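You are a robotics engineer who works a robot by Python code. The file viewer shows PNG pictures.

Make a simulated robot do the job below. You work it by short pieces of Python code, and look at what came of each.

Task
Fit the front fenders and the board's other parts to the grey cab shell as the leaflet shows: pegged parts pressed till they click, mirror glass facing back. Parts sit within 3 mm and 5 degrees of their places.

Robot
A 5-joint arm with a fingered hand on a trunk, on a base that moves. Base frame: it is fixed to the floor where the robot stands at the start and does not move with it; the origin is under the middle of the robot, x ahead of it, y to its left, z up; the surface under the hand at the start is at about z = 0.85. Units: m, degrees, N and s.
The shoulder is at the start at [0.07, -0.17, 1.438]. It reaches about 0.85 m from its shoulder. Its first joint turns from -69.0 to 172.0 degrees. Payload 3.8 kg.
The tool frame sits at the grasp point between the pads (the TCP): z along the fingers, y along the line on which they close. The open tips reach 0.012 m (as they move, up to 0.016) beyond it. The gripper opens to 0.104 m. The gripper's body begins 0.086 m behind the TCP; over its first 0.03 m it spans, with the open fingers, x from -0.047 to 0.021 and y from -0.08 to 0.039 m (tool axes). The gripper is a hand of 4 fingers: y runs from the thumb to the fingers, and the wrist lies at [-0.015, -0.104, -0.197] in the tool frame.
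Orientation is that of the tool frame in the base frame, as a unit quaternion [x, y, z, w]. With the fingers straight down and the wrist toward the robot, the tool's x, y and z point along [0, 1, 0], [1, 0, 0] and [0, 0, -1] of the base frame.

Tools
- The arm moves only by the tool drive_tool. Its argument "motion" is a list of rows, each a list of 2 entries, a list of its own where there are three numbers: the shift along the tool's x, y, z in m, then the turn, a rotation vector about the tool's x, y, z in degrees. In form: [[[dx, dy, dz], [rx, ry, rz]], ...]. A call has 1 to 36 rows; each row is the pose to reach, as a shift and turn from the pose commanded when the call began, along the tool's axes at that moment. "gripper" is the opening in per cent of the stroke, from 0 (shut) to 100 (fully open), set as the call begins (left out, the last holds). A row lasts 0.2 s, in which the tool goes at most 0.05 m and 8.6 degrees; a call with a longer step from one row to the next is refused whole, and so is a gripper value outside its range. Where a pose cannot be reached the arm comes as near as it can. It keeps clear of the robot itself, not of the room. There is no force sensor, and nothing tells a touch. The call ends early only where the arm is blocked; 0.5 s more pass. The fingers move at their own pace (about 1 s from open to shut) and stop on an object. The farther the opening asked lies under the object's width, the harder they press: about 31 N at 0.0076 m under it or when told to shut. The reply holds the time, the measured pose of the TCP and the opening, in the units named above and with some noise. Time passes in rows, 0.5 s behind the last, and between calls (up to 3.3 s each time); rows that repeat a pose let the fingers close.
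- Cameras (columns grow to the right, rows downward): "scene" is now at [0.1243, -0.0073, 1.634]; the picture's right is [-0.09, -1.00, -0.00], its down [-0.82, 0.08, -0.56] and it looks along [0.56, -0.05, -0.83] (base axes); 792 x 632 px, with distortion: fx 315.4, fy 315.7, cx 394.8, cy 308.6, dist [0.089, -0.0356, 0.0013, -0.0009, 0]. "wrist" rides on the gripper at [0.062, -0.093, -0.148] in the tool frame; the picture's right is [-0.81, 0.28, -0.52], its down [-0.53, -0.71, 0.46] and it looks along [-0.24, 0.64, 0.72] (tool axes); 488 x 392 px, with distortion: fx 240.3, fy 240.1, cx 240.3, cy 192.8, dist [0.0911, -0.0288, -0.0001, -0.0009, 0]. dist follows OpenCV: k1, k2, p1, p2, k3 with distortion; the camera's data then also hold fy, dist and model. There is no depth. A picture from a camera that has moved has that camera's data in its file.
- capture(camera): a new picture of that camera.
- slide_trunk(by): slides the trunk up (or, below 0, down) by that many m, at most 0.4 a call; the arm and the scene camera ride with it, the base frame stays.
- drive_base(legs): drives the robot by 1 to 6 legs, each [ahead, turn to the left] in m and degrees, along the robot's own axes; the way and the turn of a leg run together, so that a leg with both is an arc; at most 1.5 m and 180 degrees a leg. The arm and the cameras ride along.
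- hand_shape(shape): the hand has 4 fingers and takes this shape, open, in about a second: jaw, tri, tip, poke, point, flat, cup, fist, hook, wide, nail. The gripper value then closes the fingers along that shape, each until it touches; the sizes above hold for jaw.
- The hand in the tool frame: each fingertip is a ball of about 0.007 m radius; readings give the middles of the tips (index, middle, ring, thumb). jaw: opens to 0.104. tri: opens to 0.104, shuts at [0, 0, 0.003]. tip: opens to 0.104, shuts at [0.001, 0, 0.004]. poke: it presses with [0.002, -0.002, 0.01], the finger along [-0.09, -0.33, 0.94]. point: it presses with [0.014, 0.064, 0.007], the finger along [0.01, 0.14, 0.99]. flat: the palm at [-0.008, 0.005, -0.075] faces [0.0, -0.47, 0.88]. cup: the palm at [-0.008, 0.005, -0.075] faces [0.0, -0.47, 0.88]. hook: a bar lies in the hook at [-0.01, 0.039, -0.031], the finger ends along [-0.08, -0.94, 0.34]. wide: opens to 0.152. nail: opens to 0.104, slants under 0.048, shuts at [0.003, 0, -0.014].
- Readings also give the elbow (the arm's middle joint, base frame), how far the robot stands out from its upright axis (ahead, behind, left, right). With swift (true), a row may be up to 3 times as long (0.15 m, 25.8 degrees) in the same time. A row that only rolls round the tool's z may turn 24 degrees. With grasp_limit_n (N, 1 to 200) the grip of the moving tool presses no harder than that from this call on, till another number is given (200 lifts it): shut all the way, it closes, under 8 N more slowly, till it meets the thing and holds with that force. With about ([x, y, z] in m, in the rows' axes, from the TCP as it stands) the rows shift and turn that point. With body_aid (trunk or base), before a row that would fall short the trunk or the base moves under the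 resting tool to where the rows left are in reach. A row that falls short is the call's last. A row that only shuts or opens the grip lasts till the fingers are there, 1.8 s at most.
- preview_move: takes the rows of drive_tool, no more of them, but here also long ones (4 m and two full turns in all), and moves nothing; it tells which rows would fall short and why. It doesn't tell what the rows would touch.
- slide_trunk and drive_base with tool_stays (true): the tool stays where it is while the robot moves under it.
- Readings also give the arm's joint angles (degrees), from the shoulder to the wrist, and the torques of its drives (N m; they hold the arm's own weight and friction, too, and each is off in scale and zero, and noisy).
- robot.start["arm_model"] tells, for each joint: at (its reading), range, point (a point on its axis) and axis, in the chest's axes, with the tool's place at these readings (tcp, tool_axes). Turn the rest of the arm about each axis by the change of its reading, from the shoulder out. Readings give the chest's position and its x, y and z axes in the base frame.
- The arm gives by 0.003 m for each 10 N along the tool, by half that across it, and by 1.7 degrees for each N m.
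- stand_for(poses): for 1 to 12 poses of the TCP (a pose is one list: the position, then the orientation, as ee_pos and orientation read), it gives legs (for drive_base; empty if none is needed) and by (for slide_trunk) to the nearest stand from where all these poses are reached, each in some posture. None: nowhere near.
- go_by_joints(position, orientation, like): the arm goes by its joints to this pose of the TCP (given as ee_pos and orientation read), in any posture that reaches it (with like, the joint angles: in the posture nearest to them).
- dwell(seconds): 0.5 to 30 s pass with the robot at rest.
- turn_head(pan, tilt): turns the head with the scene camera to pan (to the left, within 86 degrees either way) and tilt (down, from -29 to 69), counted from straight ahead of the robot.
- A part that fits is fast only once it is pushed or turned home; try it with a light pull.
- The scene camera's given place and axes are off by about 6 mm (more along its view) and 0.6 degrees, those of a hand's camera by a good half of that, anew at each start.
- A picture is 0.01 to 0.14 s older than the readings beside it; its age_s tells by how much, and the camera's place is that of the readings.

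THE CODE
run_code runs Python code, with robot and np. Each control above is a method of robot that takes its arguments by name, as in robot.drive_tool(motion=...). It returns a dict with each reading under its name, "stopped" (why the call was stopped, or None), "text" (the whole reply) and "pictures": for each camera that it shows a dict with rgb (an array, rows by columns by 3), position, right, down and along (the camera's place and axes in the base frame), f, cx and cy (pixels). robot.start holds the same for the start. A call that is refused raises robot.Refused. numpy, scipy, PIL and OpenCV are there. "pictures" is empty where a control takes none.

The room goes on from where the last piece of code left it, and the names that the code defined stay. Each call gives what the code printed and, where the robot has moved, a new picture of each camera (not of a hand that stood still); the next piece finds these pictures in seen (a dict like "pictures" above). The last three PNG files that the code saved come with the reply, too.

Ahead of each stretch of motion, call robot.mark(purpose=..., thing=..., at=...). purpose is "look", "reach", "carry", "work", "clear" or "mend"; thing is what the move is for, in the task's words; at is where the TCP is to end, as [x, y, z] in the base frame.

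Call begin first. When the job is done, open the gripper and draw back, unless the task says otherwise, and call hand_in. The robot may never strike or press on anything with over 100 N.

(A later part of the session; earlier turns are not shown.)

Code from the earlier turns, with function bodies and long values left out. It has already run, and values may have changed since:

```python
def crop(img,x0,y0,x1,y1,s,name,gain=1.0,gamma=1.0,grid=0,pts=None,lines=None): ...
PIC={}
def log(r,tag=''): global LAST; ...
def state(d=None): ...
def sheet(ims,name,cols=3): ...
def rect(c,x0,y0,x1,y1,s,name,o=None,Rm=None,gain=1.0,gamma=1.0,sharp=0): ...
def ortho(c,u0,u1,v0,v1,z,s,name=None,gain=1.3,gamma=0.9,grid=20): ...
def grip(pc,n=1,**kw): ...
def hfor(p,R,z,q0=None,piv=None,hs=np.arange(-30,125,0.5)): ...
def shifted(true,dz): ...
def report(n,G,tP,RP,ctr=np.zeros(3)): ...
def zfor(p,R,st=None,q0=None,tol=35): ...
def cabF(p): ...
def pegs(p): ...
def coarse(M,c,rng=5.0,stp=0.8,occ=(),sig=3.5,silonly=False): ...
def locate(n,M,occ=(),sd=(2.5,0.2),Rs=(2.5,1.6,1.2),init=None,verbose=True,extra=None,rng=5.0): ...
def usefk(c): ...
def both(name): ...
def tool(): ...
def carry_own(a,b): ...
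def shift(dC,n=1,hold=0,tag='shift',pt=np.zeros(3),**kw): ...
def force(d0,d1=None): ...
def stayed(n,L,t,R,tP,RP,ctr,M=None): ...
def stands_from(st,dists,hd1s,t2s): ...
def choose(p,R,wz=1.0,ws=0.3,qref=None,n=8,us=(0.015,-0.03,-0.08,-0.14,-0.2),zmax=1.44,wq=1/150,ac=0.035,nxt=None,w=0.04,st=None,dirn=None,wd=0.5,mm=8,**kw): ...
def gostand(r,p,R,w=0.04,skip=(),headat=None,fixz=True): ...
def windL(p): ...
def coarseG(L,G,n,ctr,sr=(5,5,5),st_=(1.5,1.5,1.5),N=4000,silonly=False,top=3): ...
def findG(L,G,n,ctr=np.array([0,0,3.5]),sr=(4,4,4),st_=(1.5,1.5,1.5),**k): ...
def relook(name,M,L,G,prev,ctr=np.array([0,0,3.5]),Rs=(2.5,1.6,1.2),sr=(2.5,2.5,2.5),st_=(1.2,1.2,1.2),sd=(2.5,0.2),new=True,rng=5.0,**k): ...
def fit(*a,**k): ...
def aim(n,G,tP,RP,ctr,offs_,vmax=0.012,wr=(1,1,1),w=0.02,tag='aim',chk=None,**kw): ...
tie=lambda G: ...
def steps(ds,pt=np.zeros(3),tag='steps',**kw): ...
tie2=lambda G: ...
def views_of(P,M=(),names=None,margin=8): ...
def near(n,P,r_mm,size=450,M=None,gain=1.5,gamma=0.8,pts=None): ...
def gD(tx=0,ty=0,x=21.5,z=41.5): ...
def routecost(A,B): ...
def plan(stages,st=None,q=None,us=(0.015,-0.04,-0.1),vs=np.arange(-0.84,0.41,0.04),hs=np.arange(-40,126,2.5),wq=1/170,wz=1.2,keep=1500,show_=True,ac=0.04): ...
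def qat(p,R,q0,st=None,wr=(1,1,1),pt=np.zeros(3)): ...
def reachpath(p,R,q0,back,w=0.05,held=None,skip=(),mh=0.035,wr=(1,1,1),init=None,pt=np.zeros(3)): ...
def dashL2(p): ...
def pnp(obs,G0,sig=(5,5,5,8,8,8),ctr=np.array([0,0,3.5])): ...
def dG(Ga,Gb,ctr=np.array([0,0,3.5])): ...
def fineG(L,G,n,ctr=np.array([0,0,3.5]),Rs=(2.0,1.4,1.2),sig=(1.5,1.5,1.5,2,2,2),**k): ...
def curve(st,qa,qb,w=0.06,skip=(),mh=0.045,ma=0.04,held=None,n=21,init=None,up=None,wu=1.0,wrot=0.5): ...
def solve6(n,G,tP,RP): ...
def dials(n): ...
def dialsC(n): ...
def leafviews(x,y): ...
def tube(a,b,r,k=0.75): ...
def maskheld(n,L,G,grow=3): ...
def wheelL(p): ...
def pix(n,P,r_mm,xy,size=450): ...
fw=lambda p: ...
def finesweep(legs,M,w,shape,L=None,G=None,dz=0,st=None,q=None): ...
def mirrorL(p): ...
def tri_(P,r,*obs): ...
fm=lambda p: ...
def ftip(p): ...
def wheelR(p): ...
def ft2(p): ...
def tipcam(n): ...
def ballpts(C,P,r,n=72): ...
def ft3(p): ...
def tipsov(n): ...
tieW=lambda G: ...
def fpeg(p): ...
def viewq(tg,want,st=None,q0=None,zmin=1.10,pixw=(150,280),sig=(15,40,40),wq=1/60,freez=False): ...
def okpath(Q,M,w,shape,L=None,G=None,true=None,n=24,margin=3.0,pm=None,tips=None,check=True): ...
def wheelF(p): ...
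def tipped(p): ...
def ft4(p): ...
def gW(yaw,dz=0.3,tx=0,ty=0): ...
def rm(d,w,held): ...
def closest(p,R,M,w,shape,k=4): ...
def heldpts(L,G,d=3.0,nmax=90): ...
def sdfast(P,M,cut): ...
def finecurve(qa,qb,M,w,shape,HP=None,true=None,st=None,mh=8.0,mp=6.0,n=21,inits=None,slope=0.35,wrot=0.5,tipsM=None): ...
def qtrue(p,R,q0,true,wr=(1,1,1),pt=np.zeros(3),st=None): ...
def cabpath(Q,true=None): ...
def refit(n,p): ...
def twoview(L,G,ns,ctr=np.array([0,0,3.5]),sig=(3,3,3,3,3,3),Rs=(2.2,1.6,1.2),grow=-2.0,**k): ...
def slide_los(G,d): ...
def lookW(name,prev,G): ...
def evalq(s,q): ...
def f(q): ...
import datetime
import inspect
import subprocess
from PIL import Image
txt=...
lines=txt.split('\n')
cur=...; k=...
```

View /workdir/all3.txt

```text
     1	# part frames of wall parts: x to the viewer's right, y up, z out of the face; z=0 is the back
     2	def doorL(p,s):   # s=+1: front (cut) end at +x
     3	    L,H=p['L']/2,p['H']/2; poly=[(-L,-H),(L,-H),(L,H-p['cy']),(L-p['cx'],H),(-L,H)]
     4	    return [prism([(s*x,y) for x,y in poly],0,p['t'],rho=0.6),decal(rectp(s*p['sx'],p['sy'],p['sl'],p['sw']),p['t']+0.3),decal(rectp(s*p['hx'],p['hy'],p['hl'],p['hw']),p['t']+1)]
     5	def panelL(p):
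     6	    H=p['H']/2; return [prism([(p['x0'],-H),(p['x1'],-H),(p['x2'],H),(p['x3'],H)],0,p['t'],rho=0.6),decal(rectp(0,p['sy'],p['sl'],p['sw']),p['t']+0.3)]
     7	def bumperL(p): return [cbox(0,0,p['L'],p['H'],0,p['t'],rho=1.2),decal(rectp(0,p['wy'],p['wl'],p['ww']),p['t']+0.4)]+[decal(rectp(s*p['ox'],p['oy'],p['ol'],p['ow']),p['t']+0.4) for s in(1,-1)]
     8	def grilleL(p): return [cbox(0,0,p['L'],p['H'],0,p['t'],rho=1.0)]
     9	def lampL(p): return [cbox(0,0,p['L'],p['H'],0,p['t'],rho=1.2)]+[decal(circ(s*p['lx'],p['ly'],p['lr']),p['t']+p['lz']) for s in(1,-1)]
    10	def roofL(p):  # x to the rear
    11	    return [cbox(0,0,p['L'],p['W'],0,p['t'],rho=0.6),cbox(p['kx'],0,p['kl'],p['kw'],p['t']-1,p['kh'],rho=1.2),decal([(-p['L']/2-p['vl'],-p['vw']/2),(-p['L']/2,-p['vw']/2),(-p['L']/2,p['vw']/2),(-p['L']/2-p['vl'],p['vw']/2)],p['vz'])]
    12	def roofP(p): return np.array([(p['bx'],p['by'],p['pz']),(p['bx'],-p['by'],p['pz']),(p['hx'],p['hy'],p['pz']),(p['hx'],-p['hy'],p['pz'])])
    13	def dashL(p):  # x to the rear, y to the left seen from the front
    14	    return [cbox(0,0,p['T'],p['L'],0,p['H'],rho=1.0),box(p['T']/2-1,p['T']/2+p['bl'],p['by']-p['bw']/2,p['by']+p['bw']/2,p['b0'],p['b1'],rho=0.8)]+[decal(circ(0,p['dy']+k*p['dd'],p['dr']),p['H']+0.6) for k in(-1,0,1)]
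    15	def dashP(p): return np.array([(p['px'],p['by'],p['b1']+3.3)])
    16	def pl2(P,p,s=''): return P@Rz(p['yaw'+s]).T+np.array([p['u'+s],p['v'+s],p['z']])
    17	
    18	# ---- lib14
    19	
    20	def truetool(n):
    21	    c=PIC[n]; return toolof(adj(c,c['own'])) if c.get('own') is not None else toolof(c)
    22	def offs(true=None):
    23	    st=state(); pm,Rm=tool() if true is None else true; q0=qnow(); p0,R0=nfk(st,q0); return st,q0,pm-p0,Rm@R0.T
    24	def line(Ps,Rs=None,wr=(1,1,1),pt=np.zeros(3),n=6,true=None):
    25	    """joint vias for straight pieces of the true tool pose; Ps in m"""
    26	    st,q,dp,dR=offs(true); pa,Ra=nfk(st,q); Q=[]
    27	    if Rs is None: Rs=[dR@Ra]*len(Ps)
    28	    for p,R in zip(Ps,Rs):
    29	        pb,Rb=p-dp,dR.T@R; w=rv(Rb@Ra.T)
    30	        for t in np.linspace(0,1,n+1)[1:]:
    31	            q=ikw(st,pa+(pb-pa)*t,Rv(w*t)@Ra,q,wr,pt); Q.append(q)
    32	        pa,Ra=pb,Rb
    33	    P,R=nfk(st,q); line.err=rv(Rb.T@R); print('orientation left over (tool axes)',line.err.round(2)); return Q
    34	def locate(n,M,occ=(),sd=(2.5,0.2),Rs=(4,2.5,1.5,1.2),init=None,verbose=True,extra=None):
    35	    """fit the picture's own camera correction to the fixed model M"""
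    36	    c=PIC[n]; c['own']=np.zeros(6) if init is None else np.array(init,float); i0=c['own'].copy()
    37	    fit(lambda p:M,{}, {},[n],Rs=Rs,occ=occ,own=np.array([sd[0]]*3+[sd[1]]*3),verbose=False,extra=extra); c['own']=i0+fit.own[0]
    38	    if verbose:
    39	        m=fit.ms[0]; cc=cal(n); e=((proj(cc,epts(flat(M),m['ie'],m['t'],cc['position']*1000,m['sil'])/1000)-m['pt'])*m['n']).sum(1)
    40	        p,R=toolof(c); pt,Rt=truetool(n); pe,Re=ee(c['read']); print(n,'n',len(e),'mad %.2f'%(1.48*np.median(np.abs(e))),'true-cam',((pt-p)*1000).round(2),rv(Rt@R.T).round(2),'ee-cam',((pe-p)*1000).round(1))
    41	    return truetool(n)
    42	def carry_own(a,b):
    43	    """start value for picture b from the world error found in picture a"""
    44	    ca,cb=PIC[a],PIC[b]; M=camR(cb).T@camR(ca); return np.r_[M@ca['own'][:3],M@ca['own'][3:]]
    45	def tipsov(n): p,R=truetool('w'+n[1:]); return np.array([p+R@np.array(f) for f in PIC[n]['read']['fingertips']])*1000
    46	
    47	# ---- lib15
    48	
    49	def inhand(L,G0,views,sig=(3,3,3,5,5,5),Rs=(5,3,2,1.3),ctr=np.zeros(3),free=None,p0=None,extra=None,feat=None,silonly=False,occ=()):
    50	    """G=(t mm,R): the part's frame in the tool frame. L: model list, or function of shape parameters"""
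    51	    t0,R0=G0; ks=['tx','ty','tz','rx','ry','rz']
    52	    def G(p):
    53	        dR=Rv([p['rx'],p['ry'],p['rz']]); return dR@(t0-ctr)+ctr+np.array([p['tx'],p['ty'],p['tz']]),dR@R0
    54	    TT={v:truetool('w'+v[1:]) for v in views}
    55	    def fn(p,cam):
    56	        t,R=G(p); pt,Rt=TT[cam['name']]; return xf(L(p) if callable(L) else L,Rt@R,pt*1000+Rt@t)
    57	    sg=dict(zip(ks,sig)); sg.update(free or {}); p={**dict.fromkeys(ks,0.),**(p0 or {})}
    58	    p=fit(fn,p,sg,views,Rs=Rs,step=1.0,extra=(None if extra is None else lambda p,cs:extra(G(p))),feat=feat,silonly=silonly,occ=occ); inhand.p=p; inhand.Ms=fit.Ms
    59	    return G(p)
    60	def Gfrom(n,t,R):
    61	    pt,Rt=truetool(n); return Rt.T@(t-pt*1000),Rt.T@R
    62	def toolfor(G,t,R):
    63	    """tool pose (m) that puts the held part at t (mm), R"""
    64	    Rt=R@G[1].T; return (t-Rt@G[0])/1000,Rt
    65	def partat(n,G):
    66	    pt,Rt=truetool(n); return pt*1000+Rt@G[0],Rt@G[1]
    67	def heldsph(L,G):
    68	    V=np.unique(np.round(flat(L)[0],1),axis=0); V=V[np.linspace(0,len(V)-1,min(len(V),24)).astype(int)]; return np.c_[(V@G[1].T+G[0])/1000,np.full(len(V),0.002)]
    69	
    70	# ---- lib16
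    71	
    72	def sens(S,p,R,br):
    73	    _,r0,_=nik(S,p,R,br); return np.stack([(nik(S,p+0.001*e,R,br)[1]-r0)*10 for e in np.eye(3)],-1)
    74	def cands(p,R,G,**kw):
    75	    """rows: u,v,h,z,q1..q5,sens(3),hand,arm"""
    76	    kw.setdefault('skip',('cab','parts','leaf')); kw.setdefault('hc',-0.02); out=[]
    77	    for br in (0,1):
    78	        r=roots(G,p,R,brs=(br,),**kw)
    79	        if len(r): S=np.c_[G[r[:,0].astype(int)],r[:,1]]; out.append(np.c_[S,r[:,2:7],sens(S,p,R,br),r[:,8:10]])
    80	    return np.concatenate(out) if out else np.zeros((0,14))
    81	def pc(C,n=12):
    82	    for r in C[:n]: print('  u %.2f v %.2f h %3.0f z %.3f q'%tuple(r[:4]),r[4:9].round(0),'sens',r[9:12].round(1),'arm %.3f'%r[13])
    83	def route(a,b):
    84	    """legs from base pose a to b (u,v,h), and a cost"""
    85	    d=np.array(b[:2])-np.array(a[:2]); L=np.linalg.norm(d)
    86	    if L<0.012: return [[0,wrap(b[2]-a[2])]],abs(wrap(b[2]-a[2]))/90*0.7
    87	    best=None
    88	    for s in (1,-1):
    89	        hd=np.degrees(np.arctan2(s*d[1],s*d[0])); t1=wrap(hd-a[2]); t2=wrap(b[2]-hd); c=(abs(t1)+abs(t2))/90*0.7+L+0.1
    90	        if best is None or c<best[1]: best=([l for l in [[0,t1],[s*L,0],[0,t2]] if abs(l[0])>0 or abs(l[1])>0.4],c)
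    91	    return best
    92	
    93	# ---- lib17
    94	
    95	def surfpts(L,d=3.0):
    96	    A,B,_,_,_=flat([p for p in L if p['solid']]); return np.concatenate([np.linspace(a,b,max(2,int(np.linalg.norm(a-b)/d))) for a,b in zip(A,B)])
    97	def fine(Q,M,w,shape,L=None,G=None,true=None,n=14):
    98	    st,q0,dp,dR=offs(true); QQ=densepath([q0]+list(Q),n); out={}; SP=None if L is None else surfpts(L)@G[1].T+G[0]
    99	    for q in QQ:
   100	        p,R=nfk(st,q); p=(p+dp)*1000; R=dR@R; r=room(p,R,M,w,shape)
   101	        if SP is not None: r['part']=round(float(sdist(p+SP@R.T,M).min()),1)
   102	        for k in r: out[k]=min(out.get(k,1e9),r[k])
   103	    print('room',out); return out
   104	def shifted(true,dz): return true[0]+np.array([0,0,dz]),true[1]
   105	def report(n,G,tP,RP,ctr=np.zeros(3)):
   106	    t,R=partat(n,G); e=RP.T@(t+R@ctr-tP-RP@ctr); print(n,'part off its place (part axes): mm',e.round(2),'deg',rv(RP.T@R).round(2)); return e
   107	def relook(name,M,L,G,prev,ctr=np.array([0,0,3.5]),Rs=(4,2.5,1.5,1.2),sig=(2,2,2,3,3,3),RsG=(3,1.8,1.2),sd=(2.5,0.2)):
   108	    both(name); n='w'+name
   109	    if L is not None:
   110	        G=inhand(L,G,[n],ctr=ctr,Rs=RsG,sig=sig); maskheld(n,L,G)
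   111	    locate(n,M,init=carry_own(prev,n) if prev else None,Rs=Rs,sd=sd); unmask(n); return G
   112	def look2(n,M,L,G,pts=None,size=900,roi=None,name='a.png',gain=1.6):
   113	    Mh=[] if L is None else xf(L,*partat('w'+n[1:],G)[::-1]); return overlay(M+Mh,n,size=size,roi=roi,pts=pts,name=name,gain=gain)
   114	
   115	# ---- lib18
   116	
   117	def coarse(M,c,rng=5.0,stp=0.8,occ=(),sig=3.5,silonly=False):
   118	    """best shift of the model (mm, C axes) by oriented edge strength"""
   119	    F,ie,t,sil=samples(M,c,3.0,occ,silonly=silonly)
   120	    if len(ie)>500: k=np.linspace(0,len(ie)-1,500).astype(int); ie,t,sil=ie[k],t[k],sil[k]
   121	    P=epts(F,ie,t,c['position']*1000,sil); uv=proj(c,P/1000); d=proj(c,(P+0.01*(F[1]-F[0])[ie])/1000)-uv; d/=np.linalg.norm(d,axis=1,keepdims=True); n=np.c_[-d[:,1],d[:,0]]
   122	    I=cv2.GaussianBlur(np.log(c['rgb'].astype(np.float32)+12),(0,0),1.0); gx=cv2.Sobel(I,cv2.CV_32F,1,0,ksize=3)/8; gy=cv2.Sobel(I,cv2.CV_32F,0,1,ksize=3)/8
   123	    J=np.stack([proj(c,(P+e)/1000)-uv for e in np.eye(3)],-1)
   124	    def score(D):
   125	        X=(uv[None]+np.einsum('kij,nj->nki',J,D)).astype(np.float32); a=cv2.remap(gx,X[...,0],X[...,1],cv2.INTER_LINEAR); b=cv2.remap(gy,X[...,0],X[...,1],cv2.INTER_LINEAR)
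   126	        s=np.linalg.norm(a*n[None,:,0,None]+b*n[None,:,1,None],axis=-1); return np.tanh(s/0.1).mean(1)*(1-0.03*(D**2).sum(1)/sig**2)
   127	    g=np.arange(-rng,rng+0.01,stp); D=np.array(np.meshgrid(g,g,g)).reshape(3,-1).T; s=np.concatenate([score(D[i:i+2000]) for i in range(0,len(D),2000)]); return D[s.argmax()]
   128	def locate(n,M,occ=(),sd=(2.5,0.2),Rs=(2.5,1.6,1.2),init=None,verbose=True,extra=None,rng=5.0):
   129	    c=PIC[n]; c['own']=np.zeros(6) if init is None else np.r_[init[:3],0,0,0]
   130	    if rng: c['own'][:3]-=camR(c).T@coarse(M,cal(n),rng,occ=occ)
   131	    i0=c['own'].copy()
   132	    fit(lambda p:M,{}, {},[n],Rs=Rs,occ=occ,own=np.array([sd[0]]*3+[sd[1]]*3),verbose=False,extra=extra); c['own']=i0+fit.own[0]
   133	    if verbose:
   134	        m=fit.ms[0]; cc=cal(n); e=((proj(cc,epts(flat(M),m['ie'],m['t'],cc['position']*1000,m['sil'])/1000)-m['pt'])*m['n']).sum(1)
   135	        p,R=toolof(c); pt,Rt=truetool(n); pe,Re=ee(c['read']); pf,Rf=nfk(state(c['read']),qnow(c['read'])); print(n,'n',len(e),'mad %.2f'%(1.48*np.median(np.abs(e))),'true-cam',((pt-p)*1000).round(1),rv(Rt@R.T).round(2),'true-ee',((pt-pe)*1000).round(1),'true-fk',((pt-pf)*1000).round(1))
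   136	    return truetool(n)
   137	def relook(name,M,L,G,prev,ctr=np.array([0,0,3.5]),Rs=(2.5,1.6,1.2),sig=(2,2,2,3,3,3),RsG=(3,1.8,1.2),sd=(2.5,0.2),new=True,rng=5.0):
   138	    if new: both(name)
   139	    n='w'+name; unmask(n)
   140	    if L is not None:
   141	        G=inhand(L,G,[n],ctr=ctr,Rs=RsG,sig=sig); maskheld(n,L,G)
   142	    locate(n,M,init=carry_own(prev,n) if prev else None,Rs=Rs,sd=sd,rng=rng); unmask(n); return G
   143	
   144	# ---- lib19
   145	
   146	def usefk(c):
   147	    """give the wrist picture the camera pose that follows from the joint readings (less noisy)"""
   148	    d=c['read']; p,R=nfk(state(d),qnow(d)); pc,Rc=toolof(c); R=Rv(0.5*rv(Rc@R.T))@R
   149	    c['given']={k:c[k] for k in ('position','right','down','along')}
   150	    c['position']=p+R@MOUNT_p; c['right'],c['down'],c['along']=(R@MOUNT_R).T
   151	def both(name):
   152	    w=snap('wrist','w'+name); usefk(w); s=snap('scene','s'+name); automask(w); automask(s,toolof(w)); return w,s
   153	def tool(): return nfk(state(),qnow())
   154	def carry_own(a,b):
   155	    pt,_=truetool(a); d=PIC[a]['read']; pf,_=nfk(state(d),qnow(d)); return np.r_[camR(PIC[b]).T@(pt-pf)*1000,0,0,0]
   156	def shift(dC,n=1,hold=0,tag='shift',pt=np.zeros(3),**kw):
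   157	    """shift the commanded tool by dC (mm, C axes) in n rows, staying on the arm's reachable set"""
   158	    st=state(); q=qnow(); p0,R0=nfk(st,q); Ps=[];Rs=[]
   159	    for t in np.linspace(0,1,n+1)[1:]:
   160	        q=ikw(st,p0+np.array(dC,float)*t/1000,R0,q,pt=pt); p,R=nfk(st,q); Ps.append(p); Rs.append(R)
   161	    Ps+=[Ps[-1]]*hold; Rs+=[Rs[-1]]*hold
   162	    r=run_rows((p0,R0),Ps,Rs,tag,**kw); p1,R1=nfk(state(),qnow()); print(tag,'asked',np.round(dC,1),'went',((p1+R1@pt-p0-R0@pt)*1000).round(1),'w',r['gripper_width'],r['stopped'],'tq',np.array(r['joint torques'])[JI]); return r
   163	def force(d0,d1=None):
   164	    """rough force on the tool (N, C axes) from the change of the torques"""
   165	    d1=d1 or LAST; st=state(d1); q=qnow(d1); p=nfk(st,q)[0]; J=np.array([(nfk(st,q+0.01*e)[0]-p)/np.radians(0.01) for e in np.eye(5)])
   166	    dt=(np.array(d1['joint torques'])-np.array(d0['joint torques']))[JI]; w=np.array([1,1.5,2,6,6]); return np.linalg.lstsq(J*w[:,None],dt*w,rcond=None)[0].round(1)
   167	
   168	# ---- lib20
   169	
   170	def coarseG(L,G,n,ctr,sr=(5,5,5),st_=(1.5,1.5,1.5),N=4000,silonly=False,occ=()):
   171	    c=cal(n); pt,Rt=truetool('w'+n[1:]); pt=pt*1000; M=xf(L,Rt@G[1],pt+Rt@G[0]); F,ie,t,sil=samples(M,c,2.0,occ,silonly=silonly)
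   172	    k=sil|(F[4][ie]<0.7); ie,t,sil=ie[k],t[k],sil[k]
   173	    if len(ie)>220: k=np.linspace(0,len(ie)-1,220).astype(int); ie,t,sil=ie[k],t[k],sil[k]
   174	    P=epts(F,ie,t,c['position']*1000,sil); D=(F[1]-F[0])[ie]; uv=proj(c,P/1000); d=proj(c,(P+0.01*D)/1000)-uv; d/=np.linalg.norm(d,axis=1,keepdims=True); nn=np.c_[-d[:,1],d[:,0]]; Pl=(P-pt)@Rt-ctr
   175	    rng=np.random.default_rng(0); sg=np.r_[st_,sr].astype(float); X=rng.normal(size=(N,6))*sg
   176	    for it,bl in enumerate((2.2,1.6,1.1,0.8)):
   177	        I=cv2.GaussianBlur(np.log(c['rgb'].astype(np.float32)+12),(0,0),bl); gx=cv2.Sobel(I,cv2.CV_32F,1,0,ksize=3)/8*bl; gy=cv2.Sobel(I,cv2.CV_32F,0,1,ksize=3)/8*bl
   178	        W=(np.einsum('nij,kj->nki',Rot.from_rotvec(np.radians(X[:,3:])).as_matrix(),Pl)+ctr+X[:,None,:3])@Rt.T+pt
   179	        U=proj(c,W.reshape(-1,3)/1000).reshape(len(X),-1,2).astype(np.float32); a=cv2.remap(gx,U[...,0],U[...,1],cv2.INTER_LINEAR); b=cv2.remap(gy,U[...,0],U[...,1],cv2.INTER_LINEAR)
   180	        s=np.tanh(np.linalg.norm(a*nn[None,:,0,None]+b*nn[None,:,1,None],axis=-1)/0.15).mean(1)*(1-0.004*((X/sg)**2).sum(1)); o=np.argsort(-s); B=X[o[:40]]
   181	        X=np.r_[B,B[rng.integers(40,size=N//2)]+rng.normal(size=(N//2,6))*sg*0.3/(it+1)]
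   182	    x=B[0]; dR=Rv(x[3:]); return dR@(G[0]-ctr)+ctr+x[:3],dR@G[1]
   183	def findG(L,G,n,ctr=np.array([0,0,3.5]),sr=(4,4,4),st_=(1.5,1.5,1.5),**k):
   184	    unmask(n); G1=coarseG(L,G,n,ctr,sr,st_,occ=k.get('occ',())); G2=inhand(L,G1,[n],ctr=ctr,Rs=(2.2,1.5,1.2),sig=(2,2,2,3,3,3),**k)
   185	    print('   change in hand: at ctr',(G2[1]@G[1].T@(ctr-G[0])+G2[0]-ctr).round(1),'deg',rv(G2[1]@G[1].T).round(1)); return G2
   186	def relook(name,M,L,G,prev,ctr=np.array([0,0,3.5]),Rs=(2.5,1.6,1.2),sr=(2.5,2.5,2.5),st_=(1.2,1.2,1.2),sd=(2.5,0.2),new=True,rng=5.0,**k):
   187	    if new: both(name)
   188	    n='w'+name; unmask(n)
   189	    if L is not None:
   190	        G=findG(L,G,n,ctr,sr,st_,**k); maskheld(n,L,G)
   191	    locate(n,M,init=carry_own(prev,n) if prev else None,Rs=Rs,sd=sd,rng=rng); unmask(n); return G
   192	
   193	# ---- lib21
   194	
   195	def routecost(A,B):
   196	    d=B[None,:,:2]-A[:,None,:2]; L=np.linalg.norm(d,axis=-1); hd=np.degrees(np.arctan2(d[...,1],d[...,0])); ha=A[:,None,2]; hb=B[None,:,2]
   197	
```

View /workdir/all4.txt

```text
     1	    c=np.minimum(np.abs(wrap(hd-ha))+np.abs(wrap(hb-hd)),np.abs(wrap(hd+180-ha))+np.abs(wrap(hb-hd-180)))/90*0.7+L+0.25
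     2	    dh=np.abs(wrap(hb-ha)); return np.where(L<0.012,dh/90*0.7+0.08*(dh>0.3),c)
     3	def plan(stages,st=None,q=None,us=(0.015,-0.04,-0.1),vs=np.arange(-0.84,0.41,0.04),hs=np.arange(-40,126,2.5),wq=1/170,wz=1.2,keep=1500,show_=True,ac=0.04):
     4	    """stages: list of dict(poses=[(p,R,cost,label)],ws=,zmax=,zmin=); best chain of stands"""
     5	    st=state() if st is None else st; q=qnow() if q is None else q
     6	    GG=np.r_[bgrid(us,vs,hs),np.c_[np.full(len(hs),st[0]),np.full(len(hs),st[1]),hs]]
     7	    prev=np.r_[st,q][None]; acc=np.zeros(1); back=[]; Cs=[]
     8	    for s in stages:
     9	        C=[]
    10	        for k,(p,R,c0,lab) in enumerate(s['poses']):
    11	            c=cands(p,R,GG,w=s.get('w',0.04),ac=s.get('ac',ac),mm=s.get('mm',8),hc=s.get('hc',-0.02)); c=c[(c[:,3]<s.get('zmax',1.44))&(c[:,3]>s.get('zmin',0.88))]
    12	            if 'filt' in s: c=c[s['filt'](c)]
    13	            nc=c0+s.get('ws',0.3)*np.linalg.norm(c[:,9:12],axis=1)+s.get('wsz',0.08)/(np.abs(c[:,11])+0.1)+(s['extra'](c) if 'extra' in s else 0); C.append(np.c_[c,np.full(len(c),k),nc])
    14	        C=np.concatenate(C); assert len(C),'no stand'
    15	        if len(C)>keep*3: C=C[np.argsort(C[:,15]+0.3*np.random.default_rng(0).random(len(C)))[:keep*3]]
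    16	        T=acc[:,None]+routecost(prev,C)+wz*np.abs(prev[:,None,3]-C[None,:,3])+wq*np.sqrt(np.maximum(0,(prev[:,4:9]**2).sum(1)[:,None]+(C[:,4:9]**2).sum(1)[None]-2*prev[:,4:9]@C[:,4:9].T))
    17	        b=T.argmin(0); acc=T.min(0)+C[:,15]; k=np.argsort(acc)[:keep*2]; C=C[k]; acc=acc[k]; back.append(b[k]); Cs.append(C); prev=C
    18	    i=0; out=[]
    19	    for C,b in zip(Cs[::-1],back[::-1]): out.append(C[i]); i=b[i]
    20	    out=out[::-1]
    21	    if show_:
    22	        print('cost %.2f'%acc[0]); a=st
    23	        for r,s in zip(out,stages): print('  %-14s u %.3f v %.2f h %3.0f z %.3f q'%(s['poses'][int(r[14])][3],*r[:4]),r[4:9].round(0),'sens',r[9:12].round(1),'arm %.3f'%r[13],np.round(route(a,r[:3])[0],2).tolist()); a=r
    24	    return out
    25	
    26	# ---- lib22
    27	
    28	def qat(p,R,q0,st=None,wr=(1,1,1),pt=np.zeros(3)):
    29	    st=state() if st is None else st; q=ikw(st,p,R,q0,wr,pt); return q,rv(R.T@nfk(st,q)[1])
    30	def reachpath(p,R,q0,back,w=0.05,held=None,skip=(),mh=0.035,wr=(1,1,1),init=None,pt=np.zeros(3)):
    31	    """flowing joint path from here over the points p+back[i] (m); q0: the posture at p"""
    32	    st=state(); qs=[]; q=np.array(q0,float)
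    33	    for b in back[::-1]: q,e=qat(p+np.array(b),R,q,st,wr,pt); qs.append(q)
    34	    qs=qs[::-1]; print('lean left at the end',qat(p+np.array(back[-1]),R,qs[-1],st,wr,pt)[1].round(1))
    35	    Q=curve(st,qnow(),qs[0],w,skip=skip,mh=mh,held=held,init=init)[3::4]
    36	    for a,b in zip(qs[:-1],qs[1:]): Q+=[a+(b-a)*t for t in (0.5,1)]
    37	    pathinfo(Q); return Q
    38	
    39	# ---- lib23
    40	
    41	def pnp(obs,G0,sig=(5,5,5,8,8,8),ctr=np.array([0,0,3.5])):
    42	    """obs: list of (picture, local point, uv); the part's frame in the tool frame"""
    43	    def G(x): dR=Rv(x[3:]); return dR@(G0[0]-ctr)+ctr+x[:3],dR@G0[1]
    44	    cs={n:(cal(n),truetool('w'+n[1:])) for n,_,_ in obs}
    45	    def f(x):
    46	        t,R=G(x); return np.r_[np.concatenate([(proj(cs[n][0],cs[n][1][0]+cs[n][1][1]@(t+R@np.array(P,float))/1000)[0]-uv)/0.5 for n,P,uv in obs]),x/np.array(sig)]
    47	    o=least_squares(f,np.zeros(6)); print('pnp',o.x.round(1),'res',(o.fun[:-6]*0.5).round(1)); return G(o.x)
    48	def dG(Ga,Gb,ctr=np.array([0,0,3.5])): print('   change in hand: at ctr',(Gb[1]@Ga[1].T@(ctr-Ga[0])+Gb[0]-ctr).round(1),'deg',rv(Gb[1]@Ga[1].T).round(1))
    49	def fineG(L,G,n,ctr=np.array([0,0,3.5]),Rs=(2.0,1.4,1.2),sig=(1.5,1.5,1.5,2,2,2),**k):
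    50	    views=[n] if isinstance(n,str) else n
    51	    for v in views: unmask(v)
    52	    G2=inhand(L,G,views,ctr=ctr,Rs=Rs,sig=sig,**k); dG(G,G2,ctr); return G2
    53	
    54	# ---- lib24
    55	
    56	def curve(st,qa,qb,w=0.06,skip=(),mh=0.045,ma=0.04,held=None,n=21,init=None,up=None,wu=1.0,wrot=0.5):
    57	    t=np.linspace(0,1,n)[:,None]; qa=np.array(qa,float); qb=np.array(qb,float)
    58	    def Q(x,t=t): return qa+(qb-qa)*t+np.sin(np.pi*t)*x[...,None,:5]+np.sin(2*np.pi*t)*x[...,None,5:10]+np.sin(3*np.pi*t)*x[...,None,10:15]
    59	    def cl(QQ):
    60	        S=np.broadcast_to(st,QQ.shape[:-1]+(4,)); hp,hr,ap,ar=bodysph(S,QQ,w); P,R=nfk(S,QQ)
    61	        if held is not None: hp=np.concatenate([hp,P[...,None,:]+np.einsum('...ij,kj->...ki',R,held[:,:3])],-2); hr=np.r_[hr,held[:,3]]
    62	        return envd(hp,skip)-hr,envd(ap)-ar,selfd(S,QQ),P,R
    63	    h0,a0,s0_,_,_=cl(Q(np.zeros(15)))
    64	    lim=lambda v,m: np.minimum(m,np.minimum(v[0]+0.25*t,v[-1]+0.25*(1-t)))
    65	    LH,LA,LS=lim(h0,mh),lim(a0,ma),lim(s0_[:,None],0.04)[:,0]; u=np.zeros(3) if up is None else np.array(up,float)
    66	    def F(X,k):
    67	        QQ=Q(X); h,a,sd,P,R=cl(QQ); qm=np.minimum(QQ-QLO,QHI-QQ); B=len(X)
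    68	        return np.concatenate([x.reshape(B,-1) for x in (np.diff(QQ,axis=1)/12,np.diff(P,axis=1)/0.04,wrot*np.diff(R,axis=1)/0.17,wu*(R@u)[...,:2]/0.35,np.maximum(0,LH-h)/k,np.maximum(0,LA-a)/k,np.maximum(0,LS-sd)/k,np.maximum(0,4-qm))],1)
    69	    best=None
    70	    for i0 in (init or [(0,0,0,0,0),(0,0,35,0,0),(20,0,0,0,0)]):
    71	        x=np.r_[i0,np.zeros(10)].astype(float)
    72	        for k in (0.06,0.015,0.004):
    73	            def J(x): r=F(np.r_[x[None],x[None]+0.05*np.eye(15)],k); return (r[1:]-r[0]).T/0.05
    74	            o=least_squares(lambda x:F(x[None],k)[0],x,jac=J,max_nfev=16,x_scale=10.); x=o.x
    75	        if best is None or o.cost<best.cost: best=o
    76	        if init is None and np.abs(o.fun[(n-1)*17+2*n:]).max()<0.4: break
    77	    out=Q(best.x,np.linspace(0,1,41)[1:,None])
    78	    if up is not None: print('most lean of the held part',np.degrees(np.arccos(np.clip((nfk(np.broadcast_to(st,(40,4)),out)[1]@u)[:,2],-1,1))).max().round(0))
    79	    return list(out)
    80	
    81	# ---- lib25
    82	
    83	def solve6(n,G,tP,RP):
    84	    """trunk height and joints that put the held part exactly at tP,RP, after picture n"""
    85	    st,q,dp,dR=offs(truetool(n)); p,R=toolfor(G,tP,RP); x=ikw(st,p-dp,dR.T@R,q,freez=True); s=st.copy(); s[3]=x[5]/100
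    86	    print('z %.4f'%s[3],'q',x[:5].round(1),'left',rv(R.T@dR@nfk(s,x[:5])[1]).round(2)); return s[3],x[:5]
    87	
    88	# ---- lib26
    89	
    90	def tube(a,b,r,k=0.75):
    91	    a=np.array(a,float); b=np.array(b,float); z=unit(b-a); x=unit(np.cross([0,0,1.] if abs(z[2])<0.9 else [0,1.,0],z)); R=np.c_[x,np.cross(z,x),z]; Ln=np.linalg.norm(b-a)
    92	    p=cbox(0,0,2*r,2*r,0,Ln,R=R,t=a,rho=r,smooth=100)
    93	    for q in ('A','B','N1','N2'): p[q]=p[q][8:]
    94	    p['poly']=p['poly']*k; p['tube']=True; return p
    95	def maskheld(n,L,G,grow=3):
    96	    c=PIC[n]; t,R=partat('w'+n[1:],G); m=np.zeros(c['mask'].shape,np.uint8); automask(c,toolof(PIC['w'+n[1:]]))
    97	    for p in xf(L,R,t):
    98	        if p.get('decal'): continue
    99	        k=len(p['poly']); V=np.r_[np.c_[p['poly'],np.full(k,p['z'][1])],np.c_[p['poly'],np.full(k,p['z'][0])]]@p['R'].T+p['t']; uv=proj(cal(c),V/1000)
   100	        cv2.fillPoly(m,[np.round(uv[:k]).astype(np.int32)],1); cv2.fillPoly(m,[np.round(uv[k:2*k]).astype(np.int32)],1)
   101	        for i in range(k): cv2.fillConvexPoly(m,np.round(uv[[i,(i+1)%k,k+(i+1)%k,k+i]]).astype(np.int32),1)
   102	    c['mask']=c['mask']|(cv2.dilate(m,np.ones((2*grow+1,2*grow+1),np.uint8))>0)
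   103	def wheelL(p):
   104	    P=np.c_[circ(0,0,p['R'],16),np.full(16,p['zc'])]
   105	    M=[cyl(0,0,p['rh'],0,p['H'],n=16,rho=0.2)]+[tube(P[i],P[(i+1)%16],p['r']) for i in range(16)]
   106	    for a in (0,90,180,270): e=Rz(a)[:,0]; M.append(tube(e*(p['rh']+0.6)+[0,0,p['zc']],e*(p['R']-p['r']-0.6)+[0,0,p['zc']],p['rs']))
   107	    return M
   108	
   109	# ---- lib27
   110	
   111	def finesweep(legs,M,w,shape,L=None,G=None,dz=0,st=None,q=None):
   112	    st=np.array(state() if st is None else st,float); q=qnow() if q is None else q; S=[st.copy()]; SP=None if L is None else surfpts(L,4)@G[1].T+G[0]; out={}
   113	    for a,t in legs:
   114	        n=int(max(abs(a)/0.008,abs(t)/0.8))+1
   115	        for i in range(n):
   116	            h=np.radians(st[2]+t/2/n); st[0]+=a/n*np.cos(h); st[1]+=a/n*np.sin(h); st[2]+=t/n; S.append(st.copy())
   117	    n=int(abs(dz)/0.008)
   118	    for i in range(n): st[3]+=dz/n; S.append(st.copy())
   119	    lo,hi=flat(M)[0].min(0),flat(M)[0].max(0); H=handmm(w,shape)[0]
   120	    for s in S:
   121	        p,R=nfk(s,q); p=p*1000; P=p+H[:,:3]@R.T; d=boxd(P,lo,hi)-H[:,3]; k=d<40
   122	        if k.any(): out['hand']=min(out.get('hand',99),round(float((sdist(P[k],M)-H[k,3]).min()),1))
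   123	        if SP is not None:
   124	            P=p+SP@R.T; k=boxd(P,lo,hi)<40
   125	            if k.any(): out['part']=min(out.get('part',99),round(float(sdist(P[k],M).min()),1))
   126	    print('fine sweep',out); return min(list(out.values())+[99])
   127	
   128	# ---- lib28
   129	def handmm(w,shape='jaw',tips=None):
   130	    """spheres (x,y,z,r) in mm, and their names"""
   131	    h=w/2+7.3; k=(h-12.3)/46.; L=[]; N=[]
   132	    def chain(nm,pts):
   133	        pts=np.array(pts,float)
   134	        for a,b in zip(pts[:-1],pts[1:]):
   135	            n=max(2,int(np.linalg.norm(a[:3]-b[:3])/(0.55*min(a[3],b[3]))))
   136	            for t in np.linspace(0,1,n,endpoint=False): L.append(a+(b-a)*t); N.append(nm)
   137	        L.append(pts[-1]); N.append(nm)
   138	    two=shape in('tip','nail'); xi=0.5 if two else 9.2 if shape=='tri' else 5.7; dz=dict(nail=-14,wide=-14).get(shape,0)
   139	    T=[(xi,h,3.5+dz),(-9.2 if shape=='tri' else -11,h+0.3,3.8+dz),(-28,h+1,0.5+dz),(0,-h-0.5,2.5+dz)] if tips is None else [tuple(np.array(t)*1000) for t in tips]
   140	    bend=0 if shape!='nail' else 1
   141	    chain('index',[(*T[0],7),(T[0][0]+1,T[0][1]+10-14*k,T[0][2]-11,7.3),(min(xi+4,10),29+15*k+8*bend,-29,8),(10,32,-75,9)])
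   142	    if two:
   143	        chain('middle',[(-9,-2,-45.5,7),(-9,5,-27,7.5),(-9,35,-27,8),(-9,36,-73,9)])
   144	    else: chain('middle',[(*T[1],7),(T[1][0],T[1][1]+15-13*k,T[1][2]-7,7.3),(T[1][0],41+14*k,-25,8),(-10,36,-73,9)])
   145	    if two or shape=='tri': chain('ring',[(-25,-7,-51,7),(-26,0,-33,7.5),(-28,30,-31,8),(-31,34,-76,9)])
   146	    else: chain('ring',[(*T[2],7),(-29,T[2][1]+14-13*k,T[2][2]-6,7.3),(-30,39+16*k,-27,8),(-31,34,-76,9)])
   147	    chain('thumb',[(*T[3],7.3),(0,T[3][1]-10+14*k,T[3][2]-15,8.7),(-0.5,-32-11*k,-47,10.5),(0,-29-5*k,-66,15),(2,-29,-86,14)])
   148	    for x in (6,-12,-31): chain('palm',[(x,24,-86,16),(x,-12,-103,17),(x,-42,-115,17)])
   149	    chain('wrist',[(-15,-58,-137,36),(-15,-104,-197,37)])
   150	    chain('cam',[(62,-93,-148,15),(67,-106,-163,17)]); chain('cam',[(15,-80,-147,8),(62,-100,-157,8)])
   151	    L=np.array(L); L[:,:3]+=TIPOFF; return L,np.array(N)
   152	
   153	# ---- lib29
   154	
   155	def okpath(Q,M,w,shape,L=None,G=None,true=None,n=24,margin=3.0,pm=None,tips=None,check=True):
   156	    """fine clearance along a joint path; it may start in a tight spot but not get tighter than margin"""
   157	    st,q0,dp,dR=offs(true); QQ=densepath([q0]+list(Q),n); SP=None if L is None else surfpts(L)@G[1].T+G[0]; rows=[]
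   158	    for q in QQ:
   159	        p,R=nfk(st,q); p=(p+dp)*1000; R=dR@R; r=room(p,R,M,w,shape,tips)
   160	        if SP is not None: r['part']=round(float(sdist(p+SP@R.T,M).min()),1)
   161	        rows.append(r)
   162	    out={k:(min(r[k] for r in rows),round(int(np.argmin([r[k] for r in rows]))/(n-1),2)) for k in rows[0]}; print('room',{k:v for k,v in out.items() if v[0]<25},'qm',qmargin(QQ).min().round(1))
   163	    bad=[k for k in out if out[k][0]<min(margin if k!='part' or pm is None else pm,rows[0][k]-0.5)]
   164	    if check: assert not bad and qmargin(QQ).min()>min(2,qmargin(q0)-0.2),bad
   165	    return out
   166	
   167	# ---- lib30
   168	
   169	def heldpts(L,G,d=3.0,nmax=90):
   170	    A,B,_,_,_=flat([p for p in L if p['solid']]); P=np.concatenate([np.linspace(a,b,max(2,int(np.linalg.norm(a-b)/d))) for a,b in zip(A,B)])
   171	    if len(P)>nmax:
   172	        k=[0]; dd=np.linalg.norm(P-P[0],axis=1)
   173	        for i in range(nmax-1): k.append(dd.argmax()); dd=np.minimum(dd,np.linalg.norm(P-P[k[-1]],axis=1))
   174	        P=P[k]
   175	    return P@G[1].T+G[0]
   176	def sdfast(P,M,cut):
   177	    D=np.full(len(P),float(cut))
   178	    for p in M:
   179	        if not p['solid']: continue
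   180	        q=(P-p['t'])@p['R']; lo=np.r_[p['poly'].min(0),p['z'][0]]; hi=np.r_[p['poly'].max(0),p['z'][1]]; d=boxd(q,lo,hi); k=d<D
   181	        if not k.any(): continue
   182	        if len(p['poly'])==4 and abs(np.prod(hi[:2]-lo[:2])-0.5*abs(np.sum(p['poly'][:,0]*np.roll(p['poly'][:,1],-1)-p['poly'][:,1]*np.roll(p['poly'][:,0],-1))))<1e-6: D[k]=d[k]
   183	        else: D[k]=np.minimum(D[k],sdist(P[k],[p]))
   184	    return D
   185	def finecurve(qa,qb,M,w,shape,HP=None,true=None,st=None,mh=8.0,mp=6.0,n=21,inits=None,slope=0.35,wrot=0.5,tipsM=None):
   186	    """joint path from qa to qb that keeps the hand mh mm, and the held points mp mm, from the model M where the ends allow it"""
   187	    s_,q0,dp,dR=offs(true); st=s_ if st is None else st; H,N=handmm(w,shape)
   188	    if HP is not None: H=np.r_[H,np.c_[HP,np.zeros(len(HP))]]
   189	    mg=np.r_[np.full(len(N),mh),np.full(len(H)-len(N),mp)]; t=np.linspace(0,1,n)[:,None]; qa=np.array(qa,float); qb=np.array(qb,float); K=4
   190	    def Q(x,t=t): return qa+(qb-qa)*t+sum(np.sin((k+1)*np.pi*t)*x[...,None,5*k:5*k+5] for k in range(K))
   191	    def cl(QQ):
   192	        S=np.broadcast_to(st,QQ.shape[:-1]+(4,)); P,R=nfk(S,QQ); P=(P+dp)*1000; R=dR@R; W=P[...,None,:]+np.einsum('...ij,kj->...ki',R,H[:,:3])
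   193	        return sdfast(W.reshape(-1,3),M,mh+40).reshape(W.shape[:-1])-H[:,3],P,R,clear(S,QQ,0.02,('cab','parts'))[1]
   194	    d0,P0,_,a0=cl(Q(np.zeros(5*K))); Ln=np.linalg.norm(np.diff(P0,axis=0),axis=1).sum(); lim=np.minimum(mg,np.minimum(d0[0]+slope*Ln*t,d0[-1]+slope*Ln*(1-t))); la=min(0.035,a0[0],a0[-1])
   195	    def F(X,k):
   196	        QQ=Q(X); d,P,R,a=cl(QQ); B=len(X); v=np.maximum(0,lim-d); g=np.stack([np.linalg.norm(v[...,i:i+8],axis=-1) for i in range(0,len(H),8)],-1)
   197	        return np.concatenate([x.reshape(B,-1) for x in (np.diff(QQ,axis=1)/6,np.diff(P,axis=1)/12,np.diff(P,2,axis=1)/4,wrot*np.diff(R,axis=1)/0.1,g/k,np.maximum(0,la-a)*500,np.maximum(0,4-np.minimum(QQ-QLO,QHI-QQ)))],1)
   198	    best=None
   199	    for via in (inits or [None]):
   200	        x=np.zeros(5*K)
   201	        if via is not None:
   202	            T=densepath([qa]+list(via)+[qb],n)-(qa+(qb-qa)*t); x=np.linalg.lstsq(np.concatenate([np.sin((k+1)*np.pi*t) for k in range(K)],1),T,rcond=None)[0].ravel()
   203	        for k in (4,1.5):
   204	            def J(x): r=F(np.r_[x[None],x[None]+0.02*np.eye(5*K)],k); return (r[1:]-r[0]).T/0.02
   205	            o=least_squares(lambda x:F(x[None],k)[0],x,jac=J,max_nfev=14,x_scale=2.); x=o.x
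   206	        if best is None or o.cost<best.cost: best=o
   207	    return list(Q(best.x,np.linspace(0,1,21)[1:,None]))
   208	
```

View /workdir/all5.txt

```text
     1	def qtrue(p,R,q0,true,wr=(1,1,1),pt=np.zeros(3),st=None):
     2	    s_,_,dp,dR=offs(true); st=s_ if st is None else st; q=ikw(st,p-dp,dR.T@R,q0,wr,pt); qtrue.err=rv(R.T@dR@nfk(st,q)[1]); return q
     3	def cabpath(Q,true=None):
     4	    st,q0,dp,dR=offs(true); print([tocab((nfk(st,q)[0]+dp)*1000).round(0).tolist() for q in Q[::max(1,len(Q)//8)]])
     5	
     6	
```

```python
crop(PIC['w91'],0,0,488,392,2,'/workdir/a.png',gain=1.4)
crop(PIC['s91'],0,0,792,632,1.5,'/workdir/b.png',gain=1.2)
print(LAST['text'])
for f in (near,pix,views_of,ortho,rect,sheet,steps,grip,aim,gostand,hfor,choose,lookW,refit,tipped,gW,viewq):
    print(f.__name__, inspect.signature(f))
```

```text
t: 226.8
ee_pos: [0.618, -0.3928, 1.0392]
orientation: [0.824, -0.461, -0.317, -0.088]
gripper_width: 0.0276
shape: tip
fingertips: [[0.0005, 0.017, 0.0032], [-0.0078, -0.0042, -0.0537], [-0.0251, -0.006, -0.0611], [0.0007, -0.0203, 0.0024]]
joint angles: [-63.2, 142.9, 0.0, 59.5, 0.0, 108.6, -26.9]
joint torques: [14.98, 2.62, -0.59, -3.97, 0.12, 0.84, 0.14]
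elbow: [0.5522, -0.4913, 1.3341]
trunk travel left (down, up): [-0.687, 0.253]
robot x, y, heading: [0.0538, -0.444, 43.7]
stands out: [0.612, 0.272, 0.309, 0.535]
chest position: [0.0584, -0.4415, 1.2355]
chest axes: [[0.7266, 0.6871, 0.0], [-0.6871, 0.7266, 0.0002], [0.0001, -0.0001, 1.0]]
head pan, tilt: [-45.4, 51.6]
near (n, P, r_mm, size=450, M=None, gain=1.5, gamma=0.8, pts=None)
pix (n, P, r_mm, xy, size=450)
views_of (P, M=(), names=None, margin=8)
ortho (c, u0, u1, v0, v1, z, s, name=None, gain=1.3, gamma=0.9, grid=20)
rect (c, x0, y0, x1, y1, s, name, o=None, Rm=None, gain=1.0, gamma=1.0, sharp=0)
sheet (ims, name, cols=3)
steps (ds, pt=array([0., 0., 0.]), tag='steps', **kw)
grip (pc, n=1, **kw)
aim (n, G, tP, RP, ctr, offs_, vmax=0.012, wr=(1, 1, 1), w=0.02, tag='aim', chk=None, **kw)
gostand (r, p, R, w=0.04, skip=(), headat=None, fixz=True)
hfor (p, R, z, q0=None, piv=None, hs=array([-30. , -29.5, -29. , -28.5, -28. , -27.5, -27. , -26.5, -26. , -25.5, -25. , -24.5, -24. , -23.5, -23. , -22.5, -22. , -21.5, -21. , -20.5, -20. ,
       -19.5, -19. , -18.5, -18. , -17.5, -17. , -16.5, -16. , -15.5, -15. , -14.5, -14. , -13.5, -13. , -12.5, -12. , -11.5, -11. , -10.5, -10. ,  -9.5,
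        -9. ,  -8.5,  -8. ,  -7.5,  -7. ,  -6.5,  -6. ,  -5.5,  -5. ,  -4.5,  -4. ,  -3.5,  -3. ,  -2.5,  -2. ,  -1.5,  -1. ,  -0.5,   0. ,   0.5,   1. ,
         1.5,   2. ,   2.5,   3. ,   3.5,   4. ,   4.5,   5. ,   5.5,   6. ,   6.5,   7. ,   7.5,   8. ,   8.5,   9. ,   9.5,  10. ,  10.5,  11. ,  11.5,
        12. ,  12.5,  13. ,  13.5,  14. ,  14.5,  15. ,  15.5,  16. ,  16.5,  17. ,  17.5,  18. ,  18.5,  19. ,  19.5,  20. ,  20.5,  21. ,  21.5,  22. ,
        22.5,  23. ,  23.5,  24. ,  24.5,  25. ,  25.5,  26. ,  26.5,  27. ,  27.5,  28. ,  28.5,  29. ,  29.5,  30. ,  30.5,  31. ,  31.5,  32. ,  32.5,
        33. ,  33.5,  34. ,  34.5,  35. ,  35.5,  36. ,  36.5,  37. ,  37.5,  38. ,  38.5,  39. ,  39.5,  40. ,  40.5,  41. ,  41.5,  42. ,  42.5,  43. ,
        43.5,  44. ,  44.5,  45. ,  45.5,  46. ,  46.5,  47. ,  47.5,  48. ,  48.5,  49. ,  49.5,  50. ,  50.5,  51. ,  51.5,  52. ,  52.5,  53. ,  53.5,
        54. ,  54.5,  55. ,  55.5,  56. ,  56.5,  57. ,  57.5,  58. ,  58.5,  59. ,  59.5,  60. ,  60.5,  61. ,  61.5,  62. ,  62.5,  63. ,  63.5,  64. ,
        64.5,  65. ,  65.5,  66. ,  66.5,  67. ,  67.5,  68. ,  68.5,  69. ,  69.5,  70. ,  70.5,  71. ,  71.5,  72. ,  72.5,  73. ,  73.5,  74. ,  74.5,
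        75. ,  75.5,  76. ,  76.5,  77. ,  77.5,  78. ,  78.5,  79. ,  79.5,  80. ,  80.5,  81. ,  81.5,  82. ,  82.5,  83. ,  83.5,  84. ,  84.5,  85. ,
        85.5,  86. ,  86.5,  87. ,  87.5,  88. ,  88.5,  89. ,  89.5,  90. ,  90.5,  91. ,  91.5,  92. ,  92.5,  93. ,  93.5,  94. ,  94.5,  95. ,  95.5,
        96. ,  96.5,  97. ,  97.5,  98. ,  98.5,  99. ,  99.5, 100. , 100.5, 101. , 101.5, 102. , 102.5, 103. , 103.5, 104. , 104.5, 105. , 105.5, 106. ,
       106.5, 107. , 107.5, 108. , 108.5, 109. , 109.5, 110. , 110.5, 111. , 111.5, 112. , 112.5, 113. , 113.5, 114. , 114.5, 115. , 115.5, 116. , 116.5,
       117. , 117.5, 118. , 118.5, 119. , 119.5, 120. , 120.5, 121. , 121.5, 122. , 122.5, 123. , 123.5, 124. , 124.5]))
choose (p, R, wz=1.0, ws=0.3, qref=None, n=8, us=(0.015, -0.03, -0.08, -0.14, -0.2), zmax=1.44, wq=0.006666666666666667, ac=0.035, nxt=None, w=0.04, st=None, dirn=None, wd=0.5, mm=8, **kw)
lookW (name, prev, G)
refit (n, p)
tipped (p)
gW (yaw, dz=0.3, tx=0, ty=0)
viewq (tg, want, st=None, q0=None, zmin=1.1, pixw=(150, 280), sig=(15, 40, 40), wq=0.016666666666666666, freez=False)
at 230 s; pictures: a.png, b.png
```

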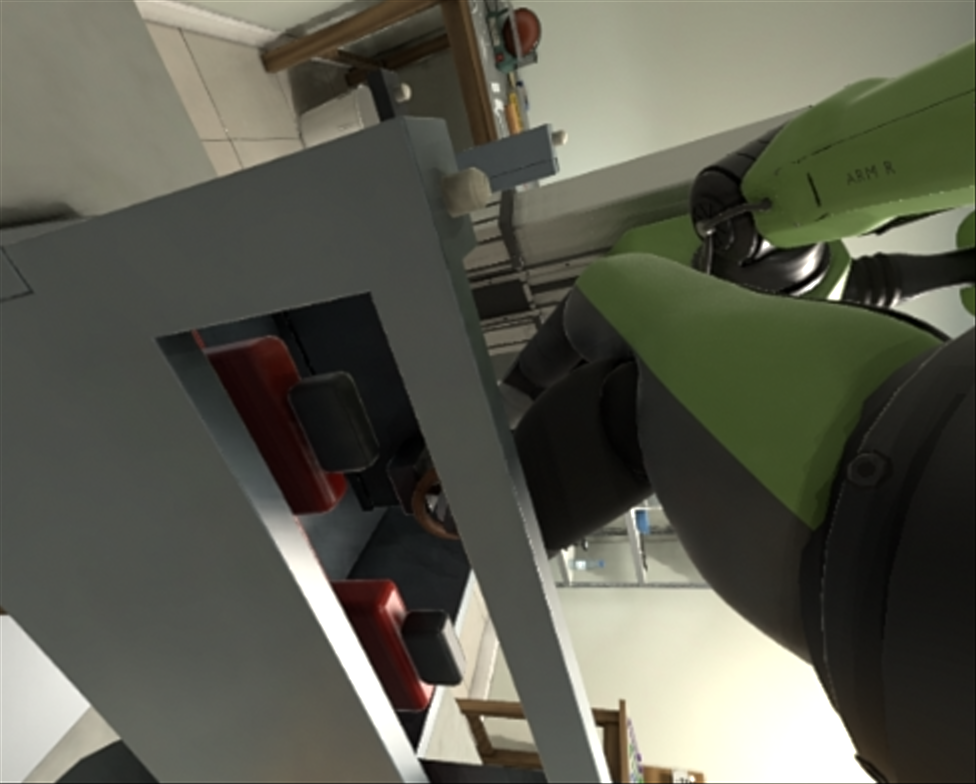

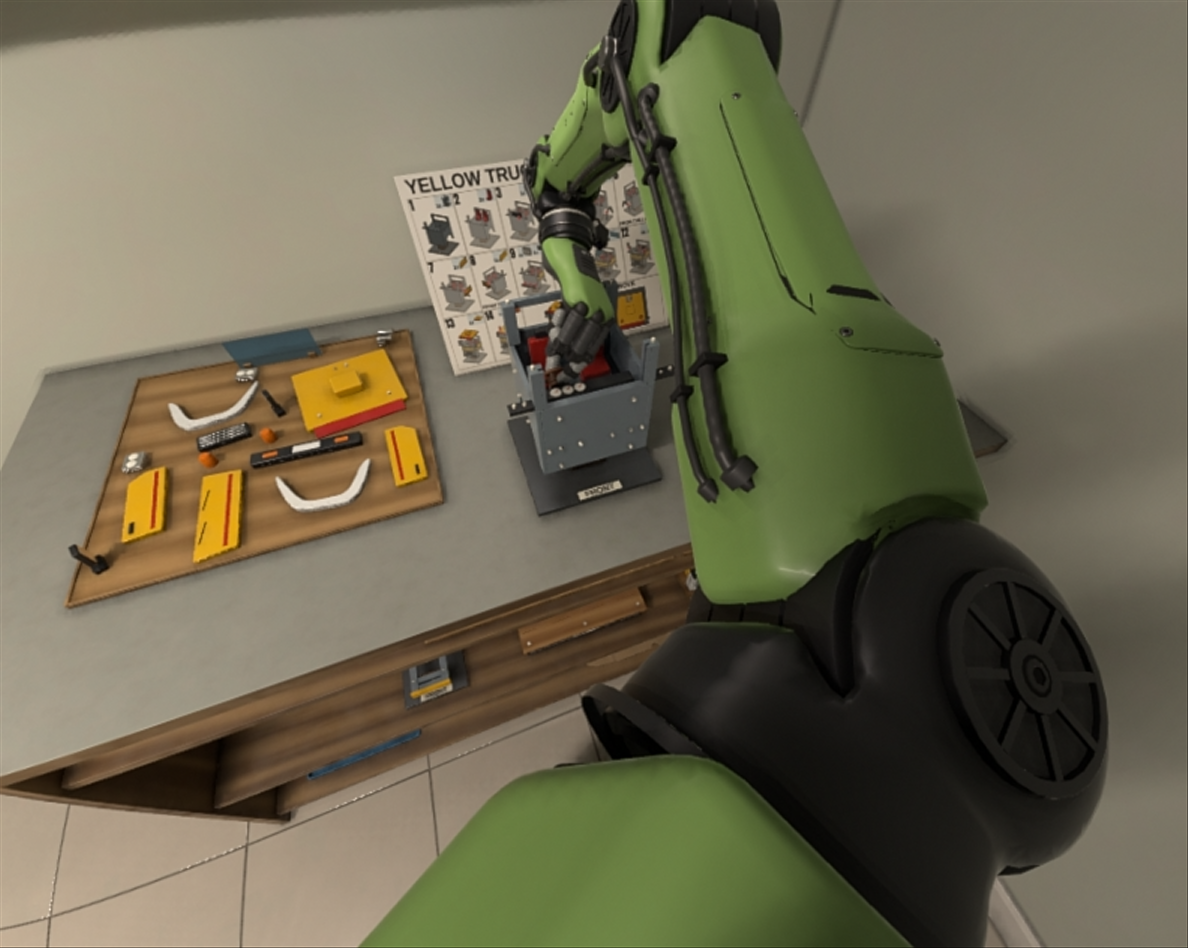

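```python
r=robot.capture(camera='wrist'); print({k:r[k] for k in r if k in('t','gripper_width','fingertips')})
ims=[]
for n in ('w89','w90','w91'):
    ims.append(crop(PIC[n],180,205,260,285,5.5,None,gain=2.2,gamma=0.8,grid=20))
for n in ('s89','s90','s91'):
    ims.append(crop(PIC[n],350,220,410,280,440/60,None,gain=1.8,gamma=0.8,grid=20))
sheet(ims,'/workdir/a.png',3)
```

```text
{}
at 230 s; pictures: a.png
```

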